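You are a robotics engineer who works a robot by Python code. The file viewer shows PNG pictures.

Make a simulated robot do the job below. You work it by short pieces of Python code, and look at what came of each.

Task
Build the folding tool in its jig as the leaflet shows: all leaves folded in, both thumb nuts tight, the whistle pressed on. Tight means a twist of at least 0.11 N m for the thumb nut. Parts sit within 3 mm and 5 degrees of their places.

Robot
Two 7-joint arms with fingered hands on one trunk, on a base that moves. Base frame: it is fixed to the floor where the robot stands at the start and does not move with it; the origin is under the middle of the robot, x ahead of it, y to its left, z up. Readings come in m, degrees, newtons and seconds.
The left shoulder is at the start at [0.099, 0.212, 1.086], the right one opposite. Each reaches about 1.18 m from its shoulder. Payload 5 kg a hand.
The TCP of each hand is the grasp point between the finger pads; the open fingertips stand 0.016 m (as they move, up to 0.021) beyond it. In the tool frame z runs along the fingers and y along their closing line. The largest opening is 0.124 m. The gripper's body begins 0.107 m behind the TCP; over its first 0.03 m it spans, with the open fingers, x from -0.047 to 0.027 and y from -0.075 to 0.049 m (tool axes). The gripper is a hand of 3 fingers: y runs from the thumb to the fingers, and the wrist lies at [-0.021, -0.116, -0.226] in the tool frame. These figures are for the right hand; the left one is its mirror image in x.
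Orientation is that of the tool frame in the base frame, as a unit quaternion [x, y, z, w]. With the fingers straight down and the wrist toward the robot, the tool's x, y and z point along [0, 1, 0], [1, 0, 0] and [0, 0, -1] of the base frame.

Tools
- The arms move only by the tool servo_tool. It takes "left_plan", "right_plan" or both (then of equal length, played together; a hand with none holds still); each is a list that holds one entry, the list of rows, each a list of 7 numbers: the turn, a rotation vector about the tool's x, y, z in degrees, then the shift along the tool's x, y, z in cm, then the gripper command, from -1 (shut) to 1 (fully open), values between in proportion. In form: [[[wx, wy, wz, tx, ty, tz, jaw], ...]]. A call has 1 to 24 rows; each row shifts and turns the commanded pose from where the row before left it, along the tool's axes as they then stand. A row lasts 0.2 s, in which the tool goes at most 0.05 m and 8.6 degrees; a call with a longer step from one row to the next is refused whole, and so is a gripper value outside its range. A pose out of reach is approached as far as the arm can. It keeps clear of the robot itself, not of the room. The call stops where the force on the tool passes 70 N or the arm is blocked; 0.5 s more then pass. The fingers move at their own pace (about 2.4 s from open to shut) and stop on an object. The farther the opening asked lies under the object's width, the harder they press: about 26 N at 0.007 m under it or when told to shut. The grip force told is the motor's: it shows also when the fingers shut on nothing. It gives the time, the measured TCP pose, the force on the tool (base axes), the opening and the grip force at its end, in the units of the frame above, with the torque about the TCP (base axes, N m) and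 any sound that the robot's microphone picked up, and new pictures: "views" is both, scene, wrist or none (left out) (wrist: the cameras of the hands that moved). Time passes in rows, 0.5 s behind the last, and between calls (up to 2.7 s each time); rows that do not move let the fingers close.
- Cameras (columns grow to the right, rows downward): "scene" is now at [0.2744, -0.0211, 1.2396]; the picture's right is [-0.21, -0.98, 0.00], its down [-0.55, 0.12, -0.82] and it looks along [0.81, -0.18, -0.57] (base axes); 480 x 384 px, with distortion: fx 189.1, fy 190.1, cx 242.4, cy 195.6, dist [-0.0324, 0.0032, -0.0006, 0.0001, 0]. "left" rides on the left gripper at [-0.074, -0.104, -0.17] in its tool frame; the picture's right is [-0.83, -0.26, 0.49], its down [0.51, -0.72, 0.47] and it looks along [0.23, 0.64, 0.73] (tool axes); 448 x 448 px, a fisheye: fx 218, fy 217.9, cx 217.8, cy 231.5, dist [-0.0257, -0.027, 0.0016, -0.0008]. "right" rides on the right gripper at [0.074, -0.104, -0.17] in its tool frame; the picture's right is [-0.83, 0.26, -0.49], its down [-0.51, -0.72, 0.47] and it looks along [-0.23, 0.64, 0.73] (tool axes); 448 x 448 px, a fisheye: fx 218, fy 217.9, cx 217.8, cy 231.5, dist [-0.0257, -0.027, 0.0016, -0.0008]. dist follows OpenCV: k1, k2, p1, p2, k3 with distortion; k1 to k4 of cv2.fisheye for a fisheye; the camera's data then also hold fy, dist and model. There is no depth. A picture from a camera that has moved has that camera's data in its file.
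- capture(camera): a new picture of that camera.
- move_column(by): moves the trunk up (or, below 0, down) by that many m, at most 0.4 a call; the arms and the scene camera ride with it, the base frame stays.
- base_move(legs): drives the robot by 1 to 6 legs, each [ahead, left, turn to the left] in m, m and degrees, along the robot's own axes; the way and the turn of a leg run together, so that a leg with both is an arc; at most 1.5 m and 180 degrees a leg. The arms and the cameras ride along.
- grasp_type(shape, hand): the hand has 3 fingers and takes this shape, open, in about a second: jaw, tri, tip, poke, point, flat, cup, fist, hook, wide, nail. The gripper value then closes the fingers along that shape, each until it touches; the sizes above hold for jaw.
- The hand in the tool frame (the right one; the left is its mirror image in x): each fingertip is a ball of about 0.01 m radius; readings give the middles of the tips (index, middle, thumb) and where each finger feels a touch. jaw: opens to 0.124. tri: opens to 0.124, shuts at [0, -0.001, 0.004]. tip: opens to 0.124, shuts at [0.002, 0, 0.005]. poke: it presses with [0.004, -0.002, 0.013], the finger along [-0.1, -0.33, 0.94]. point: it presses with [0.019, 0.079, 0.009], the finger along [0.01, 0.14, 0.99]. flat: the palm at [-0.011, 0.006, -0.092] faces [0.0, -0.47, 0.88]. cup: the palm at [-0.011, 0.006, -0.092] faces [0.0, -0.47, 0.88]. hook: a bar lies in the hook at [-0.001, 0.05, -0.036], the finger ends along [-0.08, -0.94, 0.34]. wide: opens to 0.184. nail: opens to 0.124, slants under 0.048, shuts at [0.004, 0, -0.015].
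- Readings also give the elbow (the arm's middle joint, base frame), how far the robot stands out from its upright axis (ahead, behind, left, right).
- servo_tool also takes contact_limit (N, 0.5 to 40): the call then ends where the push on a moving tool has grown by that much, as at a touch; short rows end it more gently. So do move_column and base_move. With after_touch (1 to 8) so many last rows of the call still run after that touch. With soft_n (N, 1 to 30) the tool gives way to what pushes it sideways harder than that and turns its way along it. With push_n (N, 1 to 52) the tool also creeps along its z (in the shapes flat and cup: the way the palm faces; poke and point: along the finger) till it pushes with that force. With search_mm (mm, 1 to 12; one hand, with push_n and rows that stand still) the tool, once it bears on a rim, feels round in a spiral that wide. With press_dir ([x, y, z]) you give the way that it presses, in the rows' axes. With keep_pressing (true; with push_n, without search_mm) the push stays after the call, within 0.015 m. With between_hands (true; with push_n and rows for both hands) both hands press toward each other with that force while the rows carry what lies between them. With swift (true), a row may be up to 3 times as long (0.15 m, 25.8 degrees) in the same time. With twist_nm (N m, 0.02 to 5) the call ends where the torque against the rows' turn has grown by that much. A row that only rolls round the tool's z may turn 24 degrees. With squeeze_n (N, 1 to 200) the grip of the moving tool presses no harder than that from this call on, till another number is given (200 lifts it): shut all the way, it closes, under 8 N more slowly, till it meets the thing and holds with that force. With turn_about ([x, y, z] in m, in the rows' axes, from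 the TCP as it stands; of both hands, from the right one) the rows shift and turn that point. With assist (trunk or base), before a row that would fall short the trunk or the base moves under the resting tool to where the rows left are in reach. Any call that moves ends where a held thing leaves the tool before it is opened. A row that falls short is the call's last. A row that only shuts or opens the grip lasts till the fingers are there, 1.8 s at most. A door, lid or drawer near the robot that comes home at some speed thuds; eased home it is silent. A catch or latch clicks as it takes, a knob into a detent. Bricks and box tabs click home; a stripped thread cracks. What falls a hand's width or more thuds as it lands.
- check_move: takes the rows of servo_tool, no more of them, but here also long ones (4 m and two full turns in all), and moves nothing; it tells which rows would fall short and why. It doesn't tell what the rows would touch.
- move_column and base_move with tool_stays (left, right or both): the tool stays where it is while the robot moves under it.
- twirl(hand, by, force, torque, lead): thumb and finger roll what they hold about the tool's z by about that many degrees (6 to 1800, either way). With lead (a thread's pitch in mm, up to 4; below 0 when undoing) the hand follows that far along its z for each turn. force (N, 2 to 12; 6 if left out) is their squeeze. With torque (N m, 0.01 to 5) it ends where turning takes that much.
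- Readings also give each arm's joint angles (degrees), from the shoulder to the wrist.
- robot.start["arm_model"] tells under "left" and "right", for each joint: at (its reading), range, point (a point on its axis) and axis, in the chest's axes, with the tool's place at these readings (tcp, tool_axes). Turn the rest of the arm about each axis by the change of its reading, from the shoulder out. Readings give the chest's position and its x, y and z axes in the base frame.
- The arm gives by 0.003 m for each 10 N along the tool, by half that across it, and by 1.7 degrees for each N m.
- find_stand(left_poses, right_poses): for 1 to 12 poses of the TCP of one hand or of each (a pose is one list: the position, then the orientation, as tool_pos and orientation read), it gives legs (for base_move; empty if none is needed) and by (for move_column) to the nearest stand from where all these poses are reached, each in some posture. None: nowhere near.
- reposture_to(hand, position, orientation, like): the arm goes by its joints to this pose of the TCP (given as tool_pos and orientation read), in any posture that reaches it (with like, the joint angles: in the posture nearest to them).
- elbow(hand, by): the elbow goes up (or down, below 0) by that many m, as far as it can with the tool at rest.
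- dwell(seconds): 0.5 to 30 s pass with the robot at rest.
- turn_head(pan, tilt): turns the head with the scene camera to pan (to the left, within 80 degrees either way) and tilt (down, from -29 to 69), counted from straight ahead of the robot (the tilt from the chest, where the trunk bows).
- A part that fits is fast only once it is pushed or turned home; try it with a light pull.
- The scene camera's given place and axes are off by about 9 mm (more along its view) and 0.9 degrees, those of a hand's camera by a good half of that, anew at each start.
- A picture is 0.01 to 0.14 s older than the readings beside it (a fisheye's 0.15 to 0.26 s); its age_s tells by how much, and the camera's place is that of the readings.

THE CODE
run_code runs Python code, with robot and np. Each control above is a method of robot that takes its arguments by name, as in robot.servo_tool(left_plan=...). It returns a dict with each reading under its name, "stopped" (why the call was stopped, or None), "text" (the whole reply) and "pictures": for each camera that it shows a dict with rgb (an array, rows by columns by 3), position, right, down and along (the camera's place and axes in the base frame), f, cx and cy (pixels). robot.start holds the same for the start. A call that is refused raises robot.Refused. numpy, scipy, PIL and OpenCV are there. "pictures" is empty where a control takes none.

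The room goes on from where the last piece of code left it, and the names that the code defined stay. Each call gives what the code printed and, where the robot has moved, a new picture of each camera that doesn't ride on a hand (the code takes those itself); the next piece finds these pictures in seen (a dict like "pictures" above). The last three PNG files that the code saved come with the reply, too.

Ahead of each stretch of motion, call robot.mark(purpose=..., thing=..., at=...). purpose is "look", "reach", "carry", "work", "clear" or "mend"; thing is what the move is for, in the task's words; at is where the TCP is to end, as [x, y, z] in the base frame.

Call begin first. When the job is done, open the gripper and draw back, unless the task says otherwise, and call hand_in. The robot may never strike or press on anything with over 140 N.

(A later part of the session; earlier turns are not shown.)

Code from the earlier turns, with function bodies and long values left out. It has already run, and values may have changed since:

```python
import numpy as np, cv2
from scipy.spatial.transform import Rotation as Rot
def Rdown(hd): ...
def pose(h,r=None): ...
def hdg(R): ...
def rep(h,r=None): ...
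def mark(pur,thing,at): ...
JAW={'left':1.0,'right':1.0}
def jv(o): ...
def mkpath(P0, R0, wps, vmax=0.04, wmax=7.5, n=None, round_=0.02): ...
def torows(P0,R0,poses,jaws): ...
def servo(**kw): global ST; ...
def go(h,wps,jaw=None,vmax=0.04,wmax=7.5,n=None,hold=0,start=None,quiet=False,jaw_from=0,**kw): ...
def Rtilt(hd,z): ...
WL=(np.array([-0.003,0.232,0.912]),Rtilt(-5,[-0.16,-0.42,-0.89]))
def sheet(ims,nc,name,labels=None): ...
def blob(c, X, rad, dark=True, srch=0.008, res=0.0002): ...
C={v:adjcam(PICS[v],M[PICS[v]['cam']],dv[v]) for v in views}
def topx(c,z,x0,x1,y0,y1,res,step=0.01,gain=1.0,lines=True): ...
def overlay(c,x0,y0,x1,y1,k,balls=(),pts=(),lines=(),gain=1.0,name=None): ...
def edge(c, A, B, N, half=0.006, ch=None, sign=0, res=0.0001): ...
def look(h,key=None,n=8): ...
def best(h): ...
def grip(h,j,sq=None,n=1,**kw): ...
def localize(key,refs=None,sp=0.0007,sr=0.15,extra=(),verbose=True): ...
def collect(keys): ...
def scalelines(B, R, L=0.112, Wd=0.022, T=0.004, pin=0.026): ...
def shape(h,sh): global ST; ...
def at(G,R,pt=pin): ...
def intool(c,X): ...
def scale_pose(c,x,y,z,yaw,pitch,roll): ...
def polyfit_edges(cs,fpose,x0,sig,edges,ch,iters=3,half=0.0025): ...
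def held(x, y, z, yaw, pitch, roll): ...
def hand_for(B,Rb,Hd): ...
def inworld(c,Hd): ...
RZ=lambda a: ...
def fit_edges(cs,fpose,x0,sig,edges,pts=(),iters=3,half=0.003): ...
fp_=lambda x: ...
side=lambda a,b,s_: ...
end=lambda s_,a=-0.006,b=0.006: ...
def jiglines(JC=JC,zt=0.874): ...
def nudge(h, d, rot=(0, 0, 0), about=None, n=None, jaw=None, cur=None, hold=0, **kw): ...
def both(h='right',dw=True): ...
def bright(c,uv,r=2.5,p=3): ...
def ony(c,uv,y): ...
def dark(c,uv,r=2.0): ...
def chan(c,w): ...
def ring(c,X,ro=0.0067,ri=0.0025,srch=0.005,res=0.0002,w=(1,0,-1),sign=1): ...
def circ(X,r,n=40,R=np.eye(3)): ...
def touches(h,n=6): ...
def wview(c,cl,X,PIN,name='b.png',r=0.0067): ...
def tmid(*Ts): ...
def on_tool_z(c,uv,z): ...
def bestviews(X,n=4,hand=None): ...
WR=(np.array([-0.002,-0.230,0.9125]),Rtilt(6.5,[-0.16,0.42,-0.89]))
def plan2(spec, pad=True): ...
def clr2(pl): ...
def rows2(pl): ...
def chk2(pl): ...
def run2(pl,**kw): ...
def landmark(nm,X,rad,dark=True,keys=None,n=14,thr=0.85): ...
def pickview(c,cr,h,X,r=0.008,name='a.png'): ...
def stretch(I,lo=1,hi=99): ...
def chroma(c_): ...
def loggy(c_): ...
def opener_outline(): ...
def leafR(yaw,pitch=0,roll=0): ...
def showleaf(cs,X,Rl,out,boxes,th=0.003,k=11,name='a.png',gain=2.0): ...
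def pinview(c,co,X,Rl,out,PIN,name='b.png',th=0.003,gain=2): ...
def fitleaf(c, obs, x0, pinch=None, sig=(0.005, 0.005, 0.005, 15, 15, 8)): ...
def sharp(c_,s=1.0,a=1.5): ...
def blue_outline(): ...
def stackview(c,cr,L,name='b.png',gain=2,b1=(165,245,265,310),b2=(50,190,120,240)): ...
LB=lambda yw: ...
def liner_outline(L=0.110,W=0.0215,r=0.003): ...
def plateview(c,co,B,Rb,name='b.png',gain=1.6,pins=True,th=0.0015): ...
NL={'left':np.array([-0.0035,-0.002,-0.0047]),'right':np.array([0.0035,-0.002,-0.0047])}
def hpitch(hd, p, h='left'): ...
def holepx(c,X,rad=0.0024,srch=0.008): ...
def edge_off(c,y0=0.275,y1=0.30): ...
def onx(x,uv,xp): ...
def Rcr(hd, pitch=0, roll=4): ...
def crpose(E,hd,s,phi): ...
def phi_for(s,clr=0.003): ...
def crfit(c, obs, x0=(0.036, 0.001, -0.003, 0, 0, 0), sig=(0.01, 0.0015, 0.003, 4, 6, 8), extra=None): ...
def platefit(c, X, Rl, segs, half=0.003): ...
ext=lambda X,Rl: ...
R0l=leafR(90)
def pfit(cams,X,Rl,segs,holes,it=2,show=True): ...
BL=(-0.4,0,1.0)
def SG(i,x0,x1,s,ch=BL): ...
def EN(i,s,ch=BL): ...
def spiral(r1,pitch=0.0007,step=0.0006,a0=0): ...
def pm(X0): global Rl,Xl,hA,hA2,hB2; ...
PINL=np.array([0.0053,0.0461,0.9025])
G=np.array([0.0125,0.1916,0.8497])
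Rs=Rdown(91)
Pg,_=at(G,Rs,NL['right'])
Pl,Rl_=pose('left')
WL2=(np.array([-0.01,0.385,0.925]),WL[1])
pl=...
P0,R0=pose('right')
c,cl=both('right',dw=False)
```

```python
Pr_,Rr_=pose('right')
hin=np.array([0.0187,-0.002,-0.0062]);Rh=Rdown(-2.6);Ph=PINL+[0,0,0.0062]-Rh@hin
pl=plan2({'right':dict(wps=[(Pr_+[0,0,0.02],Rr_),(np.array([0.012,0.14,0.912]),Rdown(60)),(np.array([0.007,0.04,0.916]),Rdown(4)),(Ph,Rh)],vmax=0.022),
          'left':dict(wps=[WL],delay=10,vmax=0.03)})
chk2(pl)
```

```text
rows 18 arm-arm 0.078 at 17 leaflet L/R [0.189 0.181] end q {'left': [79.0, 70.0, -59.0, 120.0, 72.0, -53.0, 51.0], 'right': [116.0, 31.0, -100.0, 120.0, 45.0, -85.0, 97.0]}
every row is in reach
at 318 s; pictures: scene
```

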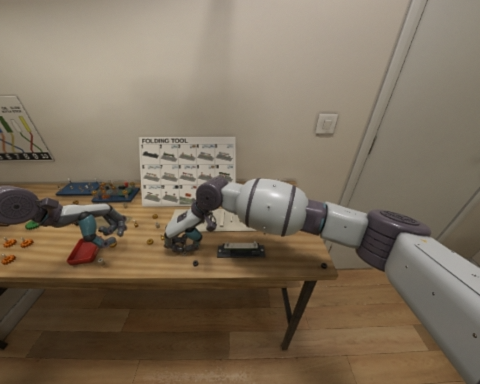

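```python
mark('carry','spanner leaf',Ph)
run2(pl)
c,cl=both('right')
SPN=np.array([[-8,0],[-5.7,5.7],[0,8],[6.6,4.5],[24,4.5],[28,8],[34,8],[41,5.5],[41,4],[33,4],[33,-4],[41,-4],[41,-5.5],[34,-8],[28,-8],[24,-4.5],[6.6,-4.5],[0,-8],[-5.7,-5.7],[-8,0]])/1000.;SPN=np.c_[SPN,np.zeros(len(SPN))]
X=c['tcp']+c['Rt']@hin;print(X)
pinview(c,cl,X,leafR(-90),SPN,PINL,gain=1.4)
```

```text
right t 321.8 P [0.0077 0.0263 0.9007] hd -2.6 z [ 0.001 -0.006 -1.   ] F [ 0.6 -0.3 -0.2] M [-0.013  0.006  0.   ] open 0.0033 g 4.8 q [95.0, 30.1, -77.7, 120.1, 35.1, -97.5, 82.8] stop None
   err mm [ 1.2 -1.  -1.8]
left t 321.8 P [-0.0064  0.232   0.9116] hd -7.0 z [-0.16  -0.42  -0.893] F [ 0.7 -1.5 -0.3] M [ 0.004 -0.009 -0.01 ] open 0.0132 g 0.0 q [65.9, 66.6, -42.3, 120.3, 70.7, -59.0, 48.1] stop None
   err mm [-3.4  0.  -0.4]
touch [[0.0003, 0.0046, -0.006], None, [-0.0011, -0.0055, -0.0054]] tips [[0.0062, 0.0109, -0.0136], [0.0032, -0.0136, -0.0162]] open 0.0033 meanF [-0.1 -0.  -0.5]
R120 leaf pts 74 rms 0.1 {'jsL': [-0.0, -0.7], 'nutL': [-0.1, 0.2]} d [ 0.24  0.8  -0.15] [0.09 0.1  0.05] tcp [0.0075 0.027  0.9004]
L120 leaf pts 92 rms 0.09 {'jsL': [-0.1, -0.1], 'nutL': [0.0, -0.1]} d [0.78 0.   0.17] [0.07 0.   0.1 ] tcp [-0.0053  0.2315  0.9114]
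[0.0064 0.0458 0.9065]
at 322 s; pictures: scene, b.png
```

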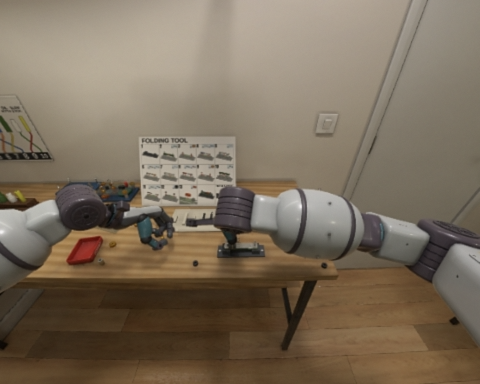

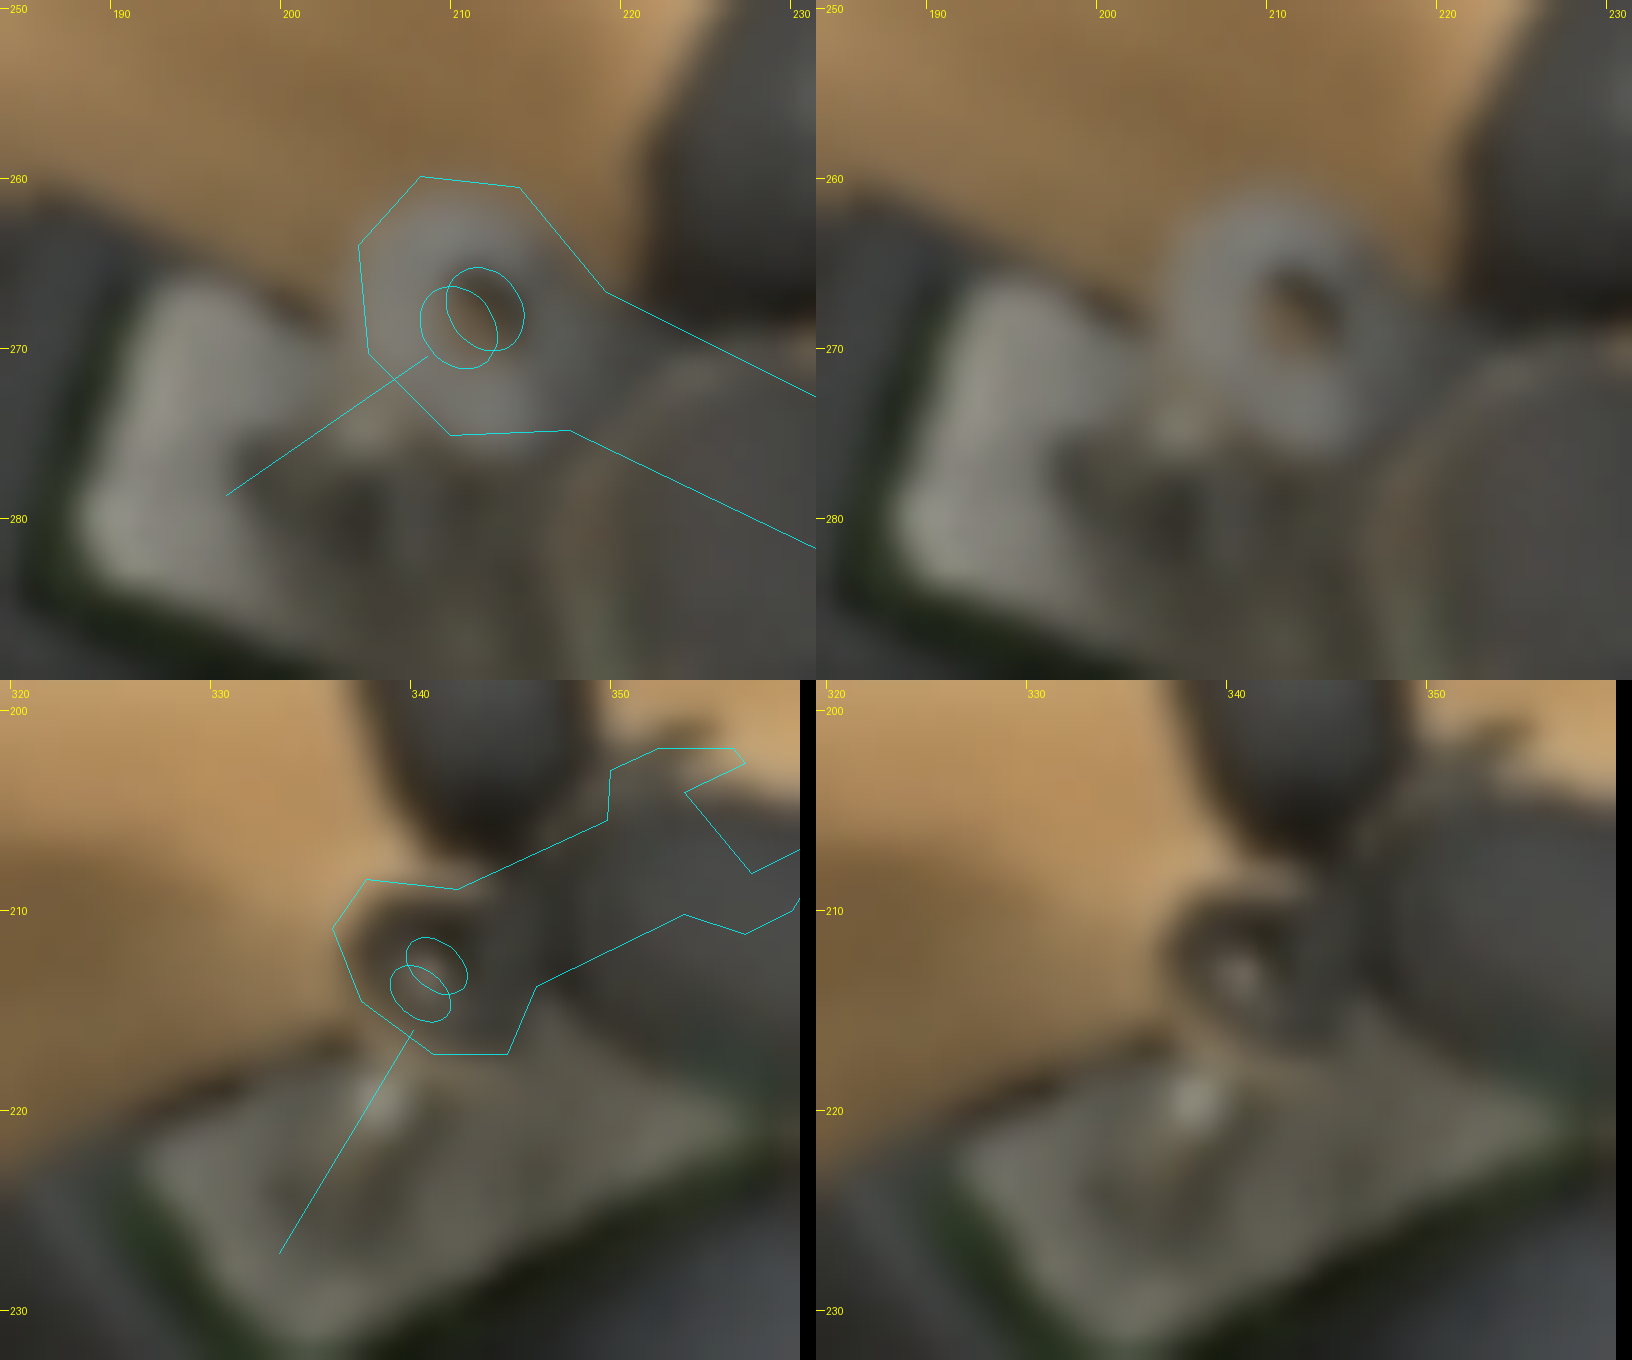

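```python
obs=[(c,np.zeros(3),np.array([211.2,268.7]),0.3),(cl,np.zeros(3),np.array([340.9,213.2]),0.35),(cl,np.array([0.041,0.005,0.0]),np.array([354.0,201.6]),0.8)]
Xs,Rs_=fitleaf(c,obs,[*X,-90,0,0],pinch=np.array([0,-0.0008,-0.0062]),sig=(0.005,0.005,0.005,10,5,5))
print('hole-pin',((Xs-PINL)*1000).round(2),intool(c,Xs))
sgL=[SG(0,0.040,0.051,-1,None),SG(0,0.040,0.051,1,None),EN(0,1,None),SG(1,0.03,0.051,1,None),SG(1,0.040,0.051,-1,BL),EN(1,1,None)]
for i,a,b,nrm,ch in sgL:
    cc=[c,cl][i];X0=np.array([0.0053,0.0009,0.8818]);d,sc=edge(cc,X0+R0l@np.array(a),X0+R0l@np.array(b),R0l@np.array(nrm),half=0.003,ch=ch);print(i,nrm,round(d*1000,2),round(float(sc),1))
```

```text
fit [  0.0059   0.0459   0.9068 -86.1639   0.7368  -0.1624] sd [0.0005 0.0004 0.0008 1.5146 2.0482 4.8868] res [ 0.1 -0.6  0.8  1.2  1.   0.4 -0.8  0.1]
hole-pin [ 0.61 -0.23  4.32] [ 0.0188 -0.0025 -0.0065]
0 (0, -1, 0) -1.0 7.1
0 (0, 1, 0) 0.1 20.0
0 (1, 0, 0) 0.3 23.2
1 (0, 1, 0) 0.1 14.5
1 (0, -1, 0) -0.5 8.2
1 (1, 0, 0) 1.0 10.8
at 322 s; pictures: none, as the robot has not moved
```

```python
def thread(h,Xh,d,yaw=0,depth=0.009,n=8,cl_=2.2,pre=2):
    P0,R0=pose(h);cc=c;hole=P0+(Xh-cc['tcp']);dR=Rot.from_euler('z',yaw,degrees=True).as_matrix()
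    P1=hole+dR@(P0-hole)+np.array(d);R1=dR@R0;P2=P1-[0,0,depth]
    ps=mkpath(P0,R0,[(P1,R1)],n=pre)+[(P1+(P2-P1)*k/n,R1) for k in range(1,n+1)]
    r=servo(**{h+'_plan':[torows(P0,R0,ps,[JAW[h]]*len(ps))]},contact_limit=cl_);rep(h);print('   err mm',((pose(h)[0]-P2)*1000).round(1));return r
mark('carry','spanner leaf',pose('right')[0]-[0,0,0.009])
r=thread('right',Xs,[-0.0008,0.0004,0],yaw=-3.3)
c,cl=both('right')
X=c['tcp']+c['Rt']@np.array([0.0188,-0.0025,-0.0065]);print(X)
pinview(c,cl,X,leafR(-90),SPN,PINL,gain=1.4)
```

```text
right t 324.7 P [0.0051 0.0271 0.8919] hd -6.1 z [-0.001 -0.004 -1.   ] F [-1.1  0.3 -0.5] M [-0.03  -0.033  0.02 ] open 0.0033 g 5.0 q [94.1, 29.4, -78.3, 119.7, 33.8, -99.5, 86.1] stop None
   err mm [-0.7  0.4  0.1]
touch [[0.0001, 0.0038, -0.0059], None, [-0.0009, -0.0055, -0.0062]] tips [[0.0062, 0.0109, -0.0136], [0.0032, -0.0136, -0.0162]] open 0.0033 meanF [0.  0.1 0.2]
R121 leaf pts 68 rms 0.1 {'jsL': [-0.0, -0.6], 'nutL': [-0.0, 0.2]} d [ 0.35  0.06 -0.09] [0.05 0.09 0.06] tcp [0.005  0.0269 0.892 ]
L121 leaf pts 91 rms 0.09 {'jsL': [-0.2, -0.1], 'nutL': [-0.0, -0.2]} d [ 0.45 -0.21 -0.38] [0.03 0.01 0.05] tcp [-0.0052  0.2315  0.9113]
[0.0045 0.0459 0.8985]
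at 325 s; pictures: scene, b.png
```

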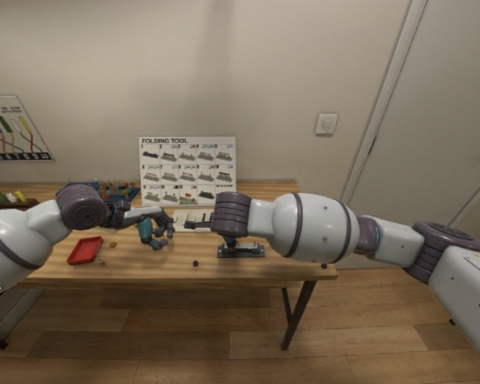

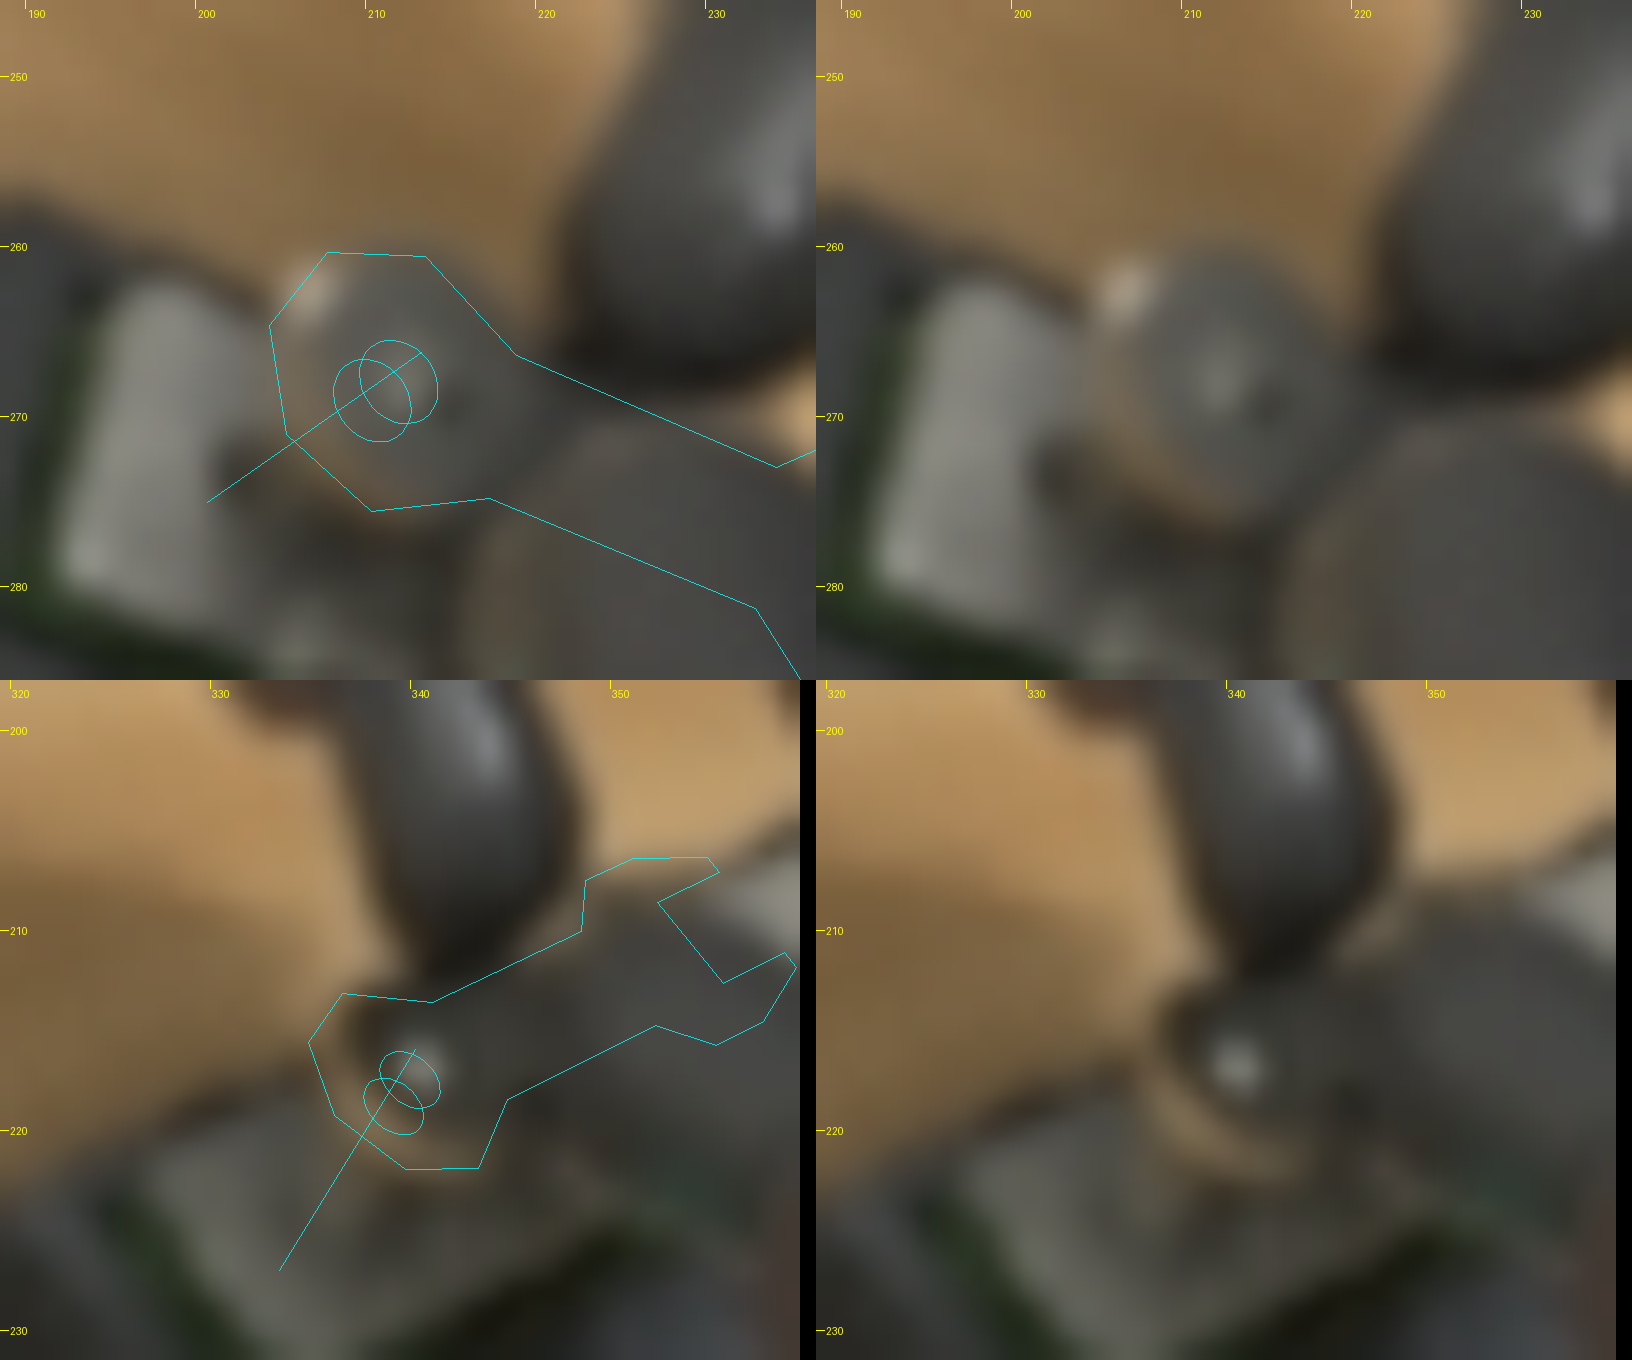

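```python
r=nudge('right',[0.0003,0,-0.006],n=5,contact_limit=2.2)
c,cl=both('right')
X=c['tcp']+c['Rt']@np.array([0.0188,-0.0025,-0.0065]);print(X)
pinview(c,cl,X,leafR(-90),SPN,PINL,gain=1.6)
```

```text
right t 326.5 P [0.0046 0.027  0.8875] hd -6.1 z [-0.001 -0.004 -1.   ] F [-0.6  0.7  1.3] M [-0.004  0.009  0.   ] open 0.0033 g 4.9 q [93.7, 29.4, -78.5, 119.5, 33.3, -99.1, 86.1] stop None
touch [[-0.0003, 0.0046, -0.0054], None, [-0.0015, -0.0047, -0.0071]] tips [[0.0062, 0.0109, -0.0136], [0.0032, -0.0136, -0.0162]] open 0.0033 meanF [0.3 0.3 0.5]
R122 leaf pts 68 rms 0.1 {'jsL': [-0.0, -0.6], 'nutL': [-0.1, 0.2]} d [0.98 0.49 0.47] [0.11 0.05 0.11] tcp [0.0049 0.0269 0.8868]
L122 leaf pts 91 rms 0.09 {'jsL': [-0.2, -0.1], 'nutL': [-0.0, -0.2]} d [ 0.5  -0.22 -0.39] [0.04 0.01 0.05] tcp [-0.0052  0.2316  0.9113]
[0.0044 0.0459 0.8932]
at 327 s; pictures: scene, b.png
```

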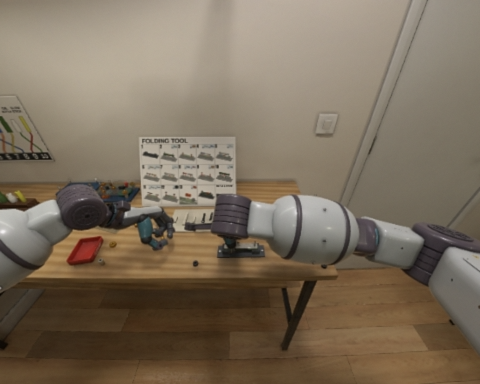

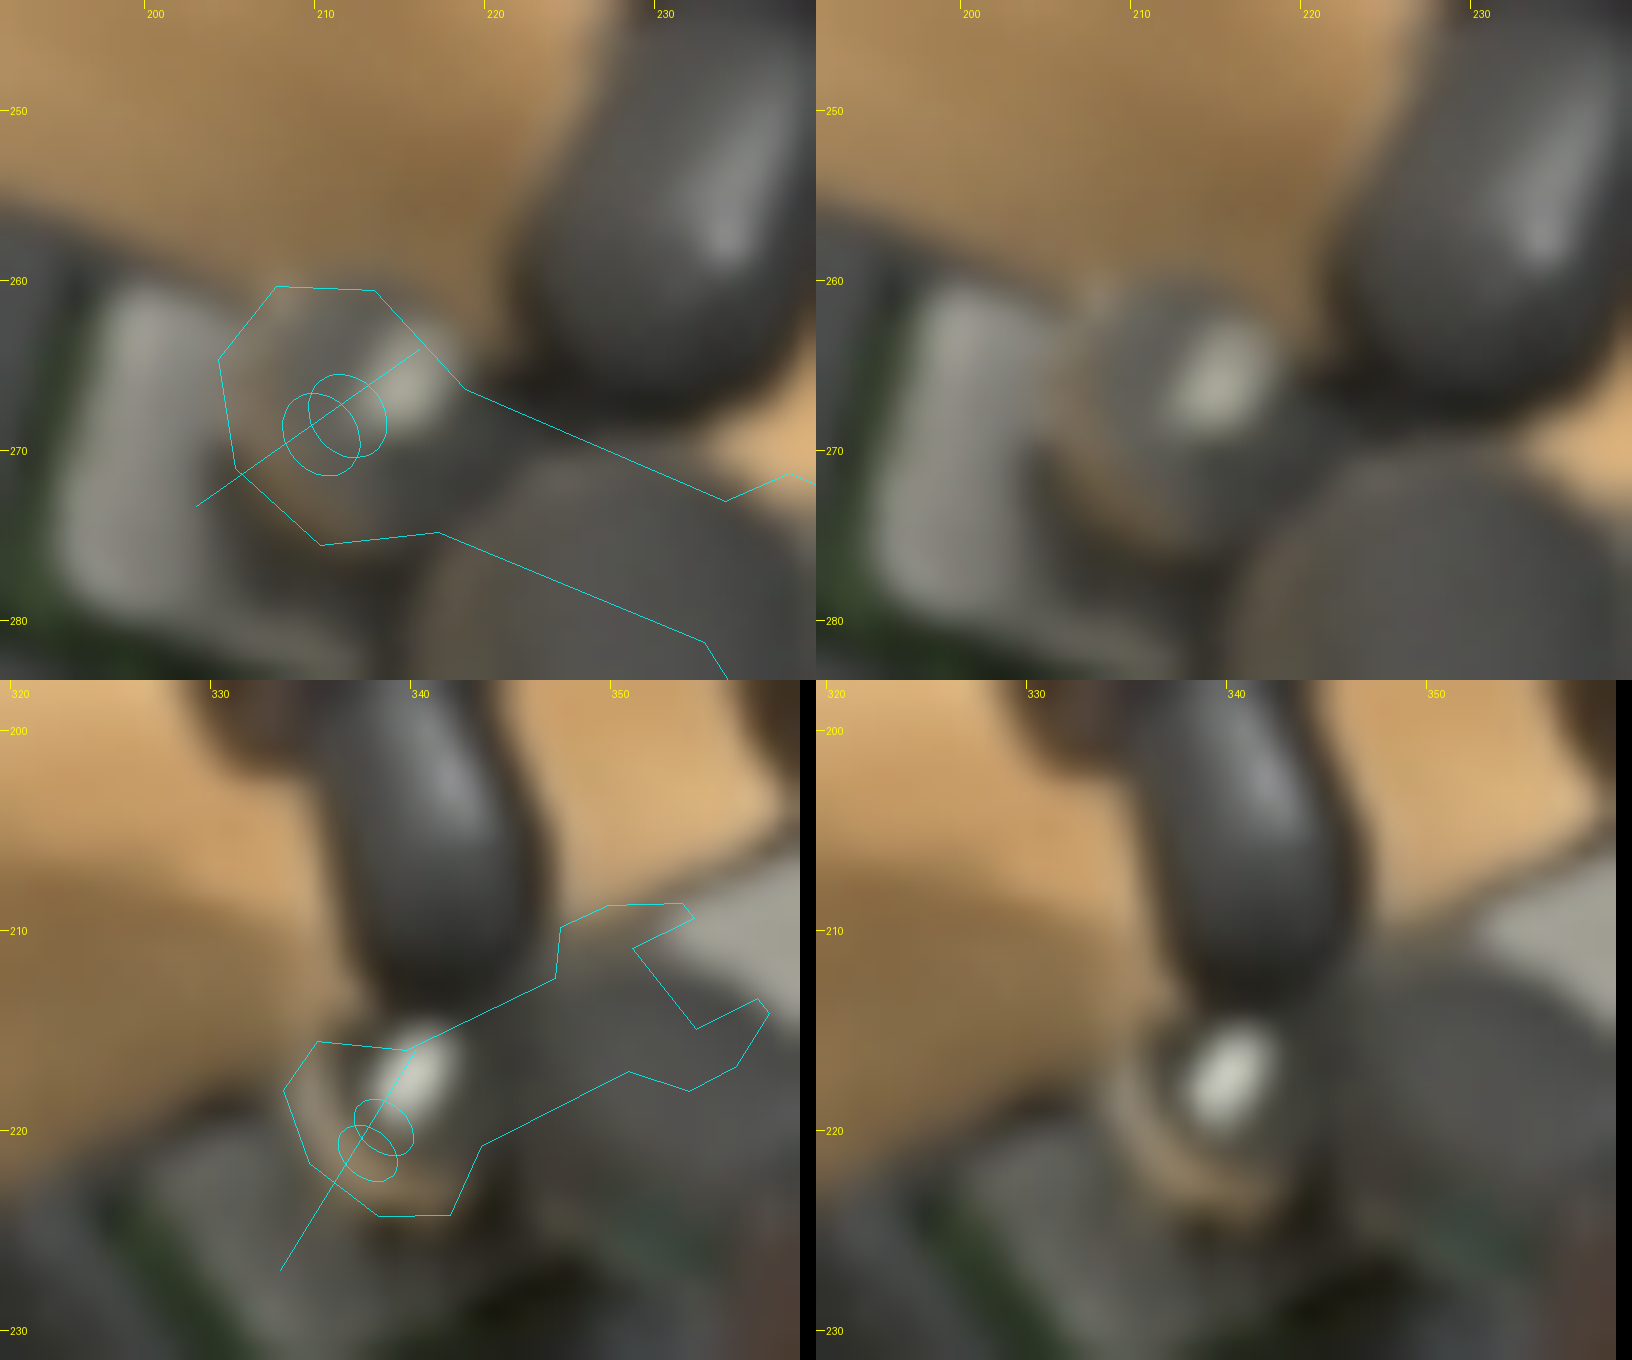

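```python
r=nudge('right',[0,0,-0.0095],n=8,contact_limit=2.2)
c,cl=both('right')
X=np.array([0.0052,0.0461,0.8836]);print(c['tcp']+c['Rt']@np.array([0.0188,-0.0025,-0.0065]))
L=[X+(SPN+[0,0,0.0015])@leafR(-90).T]
stackview(c,cl,L,b1=(190,245,270,300),b2=(320,195,380,240),gain=1.8)
```

```text
right t 328.9 P [0.004  0.0279 0.8771] hd -6.1 z [-0.001 -0.004 -1.   ] F [ 1.3 -1.5  0.8] M [0.006 0.013 0.01 ] open 0.0028 g 4.7 q [93.0, 29.5, -78.9, 119.2, 32.4, -98.4, 86.1] stop None
touch [[-0.0001, 0.0044, -0.0056], None, [-0.0009, -0.0057, -0.0058]] tips [[0.0058, 0.011, -0.0149], [0.0032, -0.0136, -0.0162]] open 0.0028 meanF [-0.2 -0.   0.6]
R123 leaf pts 63 rms 0.1 {'jsL': [-0.1, -0.6], 'nutL': [0.1, 0.2]} d [ 1.15 -0.68 -0.23] [0.08 0.08 0.05] tcp [0.0053 0.0265 0.877 ]
L123 leaf pts 91 rms 0.08 {'jsL': [-0.2, -0.1], 'nutL': [-0.0, -0.2]} d [ 0.51 -0.2  -0.34] [0.04 0.01 0.05] tcp [-0.0053  0.2316  0.9114]
[0.0048 0.0455 0.8834]
at 329 s; pictures: scene, b.png
```

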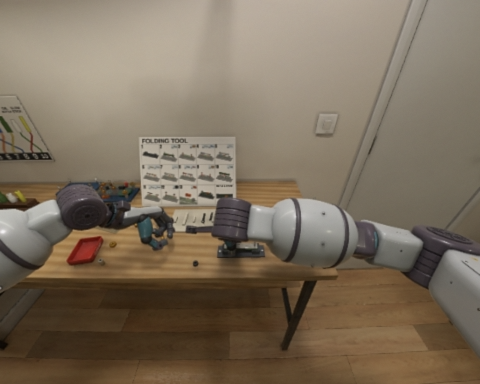

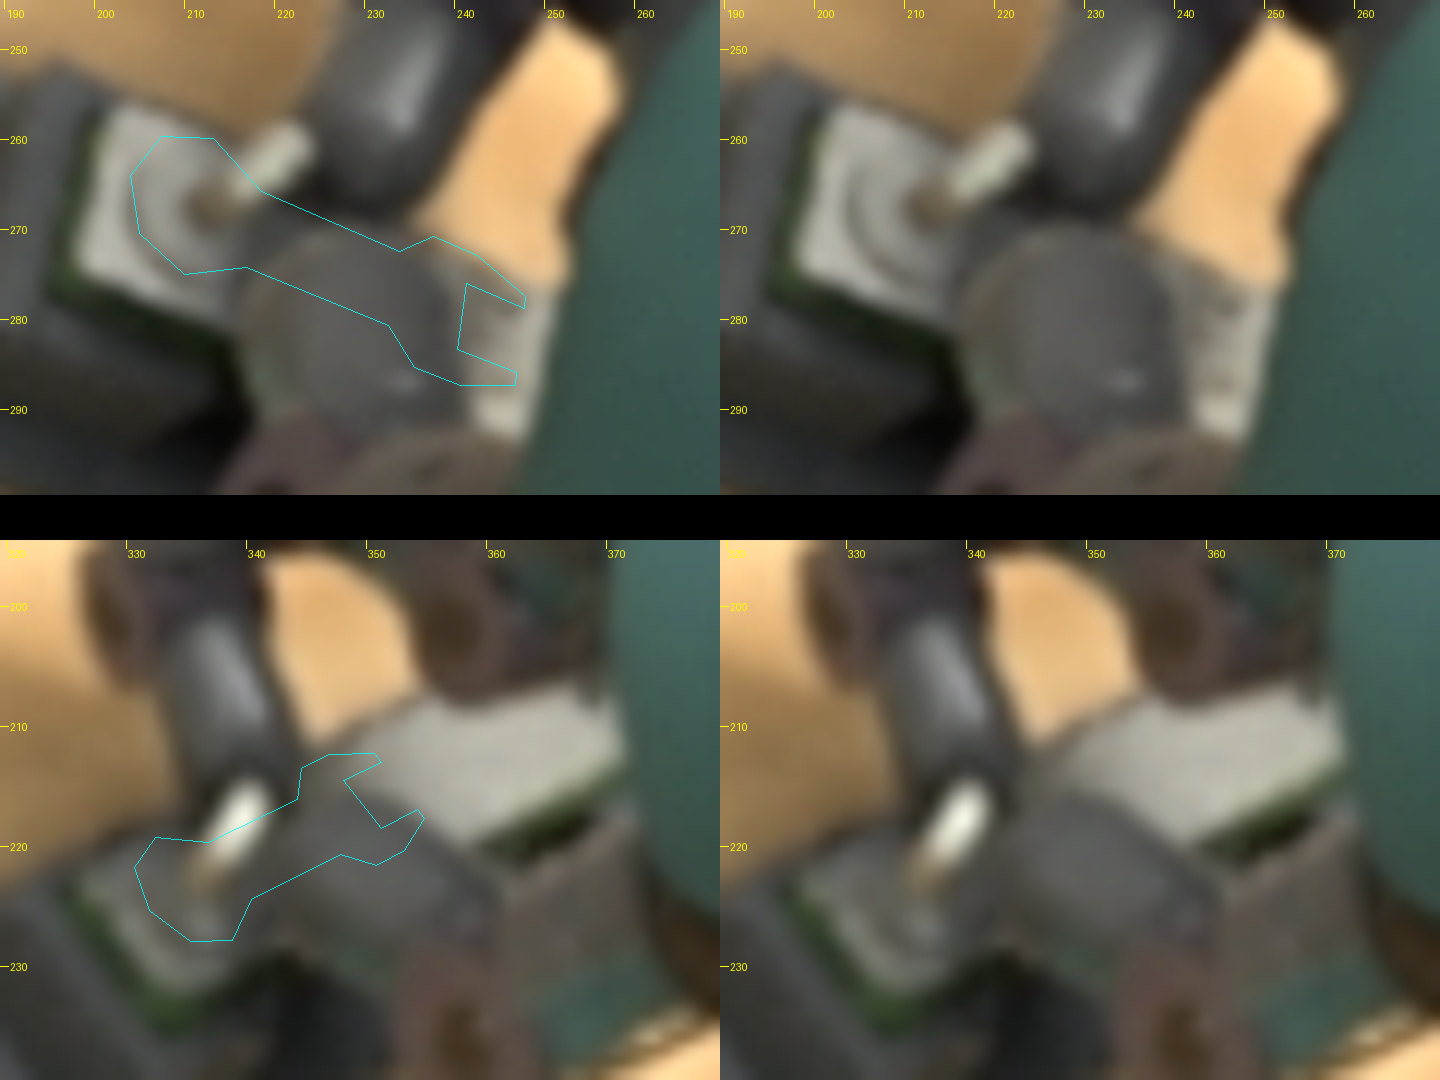

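```python
mark('clear','spanner leaf',pose('right')[0])
r=grip('right',jv(0.013))
c,cl=both('right',dw=False)
stackview(c,cl,L,b1=(190,245,270,300),b2=(320,195,380,240),gain=1.8)
bv=bestviews(np.array([0.17,0.0,0.8658]),n=40);print(bv[:12])
ks=[k for _,k in bv if int(k[1:])>=60][:3];print(ks)
sheet([topx(C[k],0.8658,0.10,0.23,-0.055,0.045,0.00018) for k in ks],3,'a.png')
```

```text
right t 330.8 P [0.0041 0.028  0.8768] hd -6.1 z [-0.001 -0.004 -1.   ] F [ 0.1 -0.6 -0.5] M [ 0.022 -0.002 -0.04 ] open 0.013 g 0.1 q [93.0, 29.5, -78.9, 119.2, 32.4, -98.4, 86.1] stop None
   tips [[0.0051, 0.0165, -0.0133], [-0.013, -0.0042, -0.0583], [0.0017, -0.018, -0.0161]] []
touch None tips [[0.0051, 0.0165, -0.0133], [0.0017, -0.018, -0.0161]] open 0.013 meanF [-0.  -0.   0.2]
R124 leaf pts 63 rms 0.1 {'jsL': [-0.1, -0.7], 'nutL': [0.1, 0.2]} d [ 1.24 -0.64 -0.36] [0.08 0.06 0.05] tcp [0.0054 0.0266 0.8766]
L124 leaf pts 91 rms 0.08 {'jsL': [-0.1, -0.1], 'nutL': [-0.0, -0.2]} d [ 0.49 -0.22 -0.36] [0.03 0.01 0.05] tcp [-0.0052  0.2316  0.9113]
[(0.8759979640137758, 'L60'), (0.8836779348674751, 'L59'), (0.9406948204480251, 'L58'), (0.9879704067043547, 'R8'), (0.9884641311337217, 'R7'), (1.0147441131512214, 'L61'), (1.0273392640431174, 'R6'), (1.054381515334998, 'R9'), (1.1548015496583457, 'R5'), (1.1629799384844803, 'R4'), (1.178535861325916, 'R16'), (1.197033903046195, 'R15')]
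['L60', 'L61', 'L67']
at 331 s; pictures: scene, b.png, a.png
```

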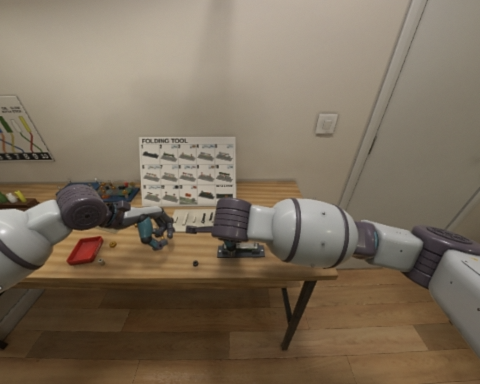

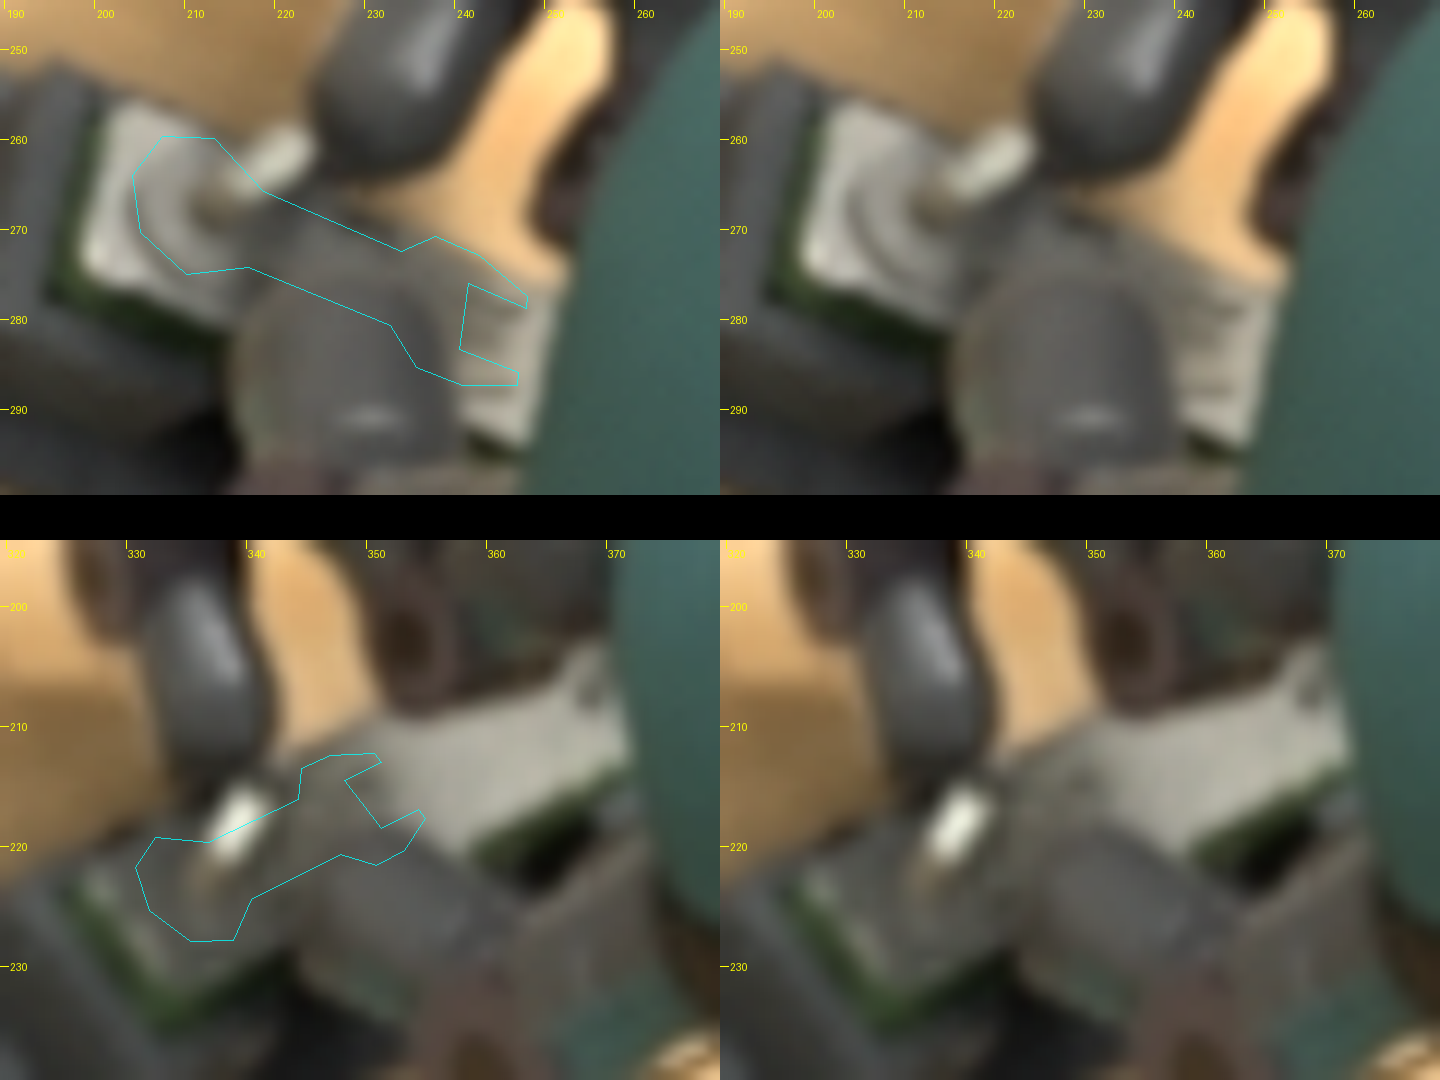

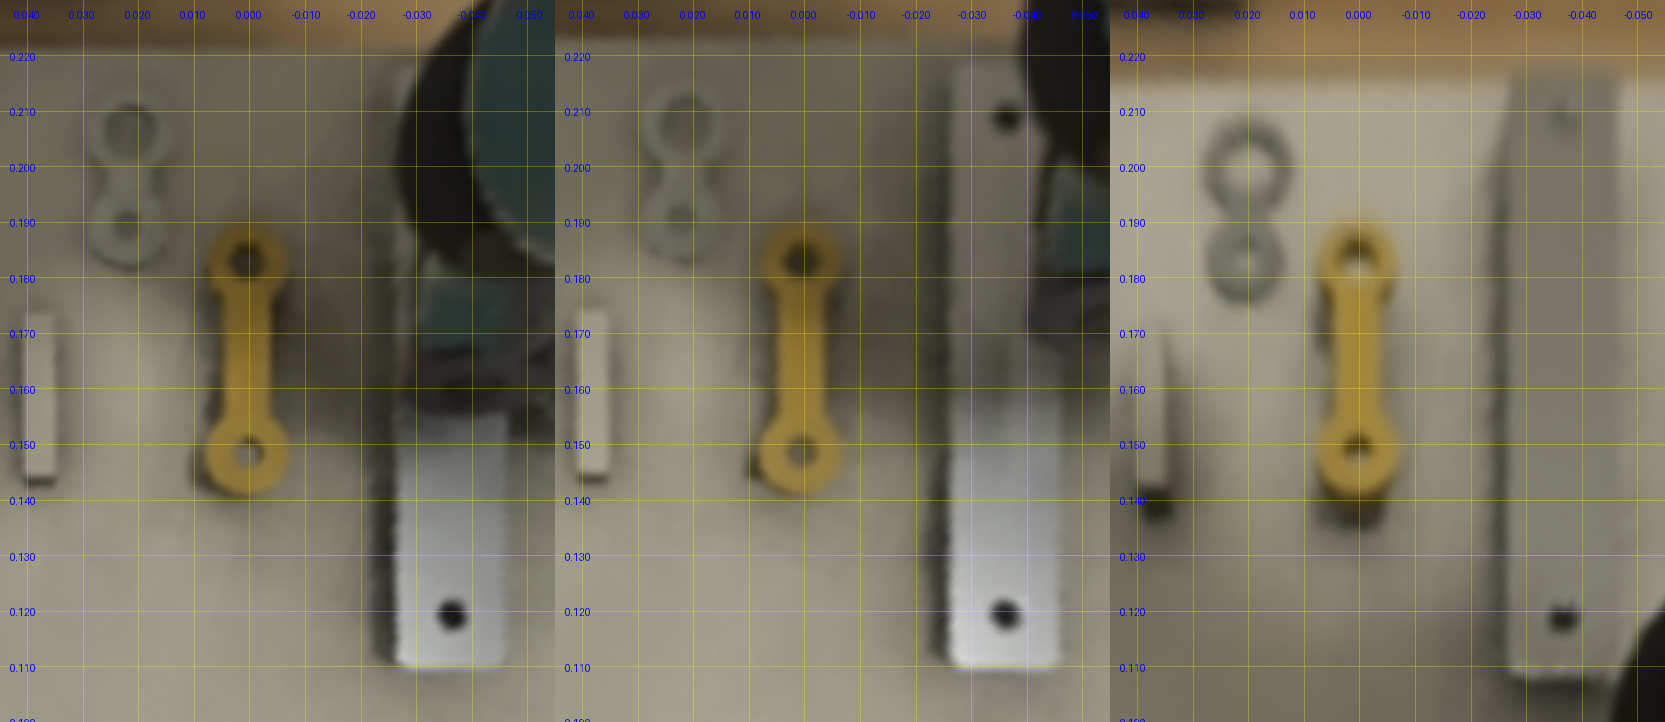

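```python
def Rroll(hd,roll): return Rdown(hd)@Rot.from_euler('x',-roll,degrees=True).as_matrix()
G=np.array([0.1642,0.0006,0.8625]);Rs=Rroll(-90,3);Pg,_=at(G,Rs,NL['left']);print(Pg,Rs[:,2])
Pl,Rl_=pose('left');Pr_,Rr_=pose('right')
pl=plan2({'right':dict(wps=[(Pr_+[0,0,0.036],Rr_),(np.array([0.002,-0.06,0.925]),Rtilt(0,[-0.05,0.14,-0.98])),WR]),
          'left':dict(wps=[(np.array([0.08,0.15,0.925]),Rtilt(-50,[-0.08,-0.22,-0.95])),(Pg+[-0.004,0.012,0.04],Rs),(Pg+[-0.001,0.001,0.012],Rs)],delay=2)})
chk2(pl)
```

```text
[ 0.1677 -0.0016  0.8579] [ 0.     -0.0523 -0.9986]
rows 17 arm-arm 0.071 at 1 leaflet L/R [0.062 0.184] end q {'left': [95.0, 27.0, -67.0, 75.0, 97.0, -69.0, -52.0], 'right': [78.0, 70.0, -58.0, 119.0, 74.0, -52.0, 48.0]}
every row is in reach
at 331 s; pictures: scene
```

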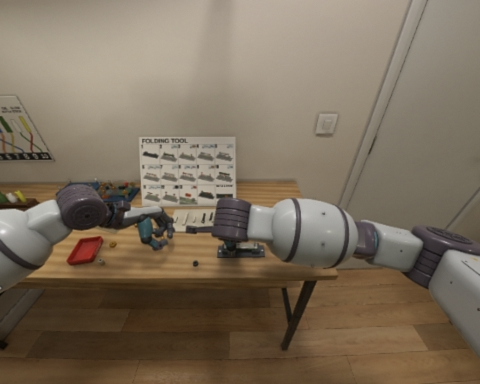

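```python
mark('reach','yellow leaf',Pg)
run2(pl)
c,cr=both('left')
sheet([topx(c,0.8658,0.11,0.22,-0.055,0.045,0.00015,gain=1.3),overlay(cr,55,185,125,240,12,gain=1.2,lines=[np.array([0.0052,0.0461,0.885])+SPN@leafR(-90).T])],2,'a.png')
print('NL',c['tcp']+c['Rt']@NL['left'])
print(holepx(c,[0.1487,0.0006,0.8655]),blob(c,np.array([0.1487,0.0006,0.8658]),0.008,False))
```

```text
right t 334.6 P [-0.     -0.2297  0.9101] hd 7.9 z [-0.158  0.42  -0.894] F [-0.2 -0.2 -0.1] M [-0.006 -0.013 -0.02 ] open 0.013 g 0.1 q [82.1, 70.6, -62.5, 119.1, 73.8, -50.7, 48.9] stop None
   err mm [ 2.   0.3 -2.4]
left t 334.6 P [ 0.1691 -0.002   0.8685] hd -90.2 z [ 0.003 -0.05  -0.999] F [-0.2  0.2 -0.8] M [-0.006 -0.013 -0.02 ] open 0.0132 g 0.1 q [89.1, 23.6, -56.0, 73.8, 88.8, -75.5, -52.2] stop None
   err mm [ 2.4 -1.3 -1.4]
touch None tips [[-0.0049, 0.0168, -0.0146], [-0.0028, -0.0169, -0.0157]] open 0.0132 meanF [ 0.2 -0.   0.1]
L125 leaf pts 5 rms 0.13 {'jsL': [0.1, -0.0], 'l2n': [-0.1, 0.1]} d [1.1  0.29 0.68] [ 0.13  0.04 -0.1 ] tcp [ 0.1705 -0.002   0.8695]
R125 leaf pts 8 rms 0.09 {'jsR': [-0.1, -0.0], 'l2n': [-0.0, -0.1], 'l2f': [0.3, 0.1]} d [-0.04  0.46  0.39] [-0.    0.02 -0.02] tcp [-0.0008 -0.2305  0.9098]
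NL [0.167  0.0002 0.8741]
(array([234.6831, 269.0212]), np.float32(0.9629459)) None
at 335 s; pictures: scene, a.png
```

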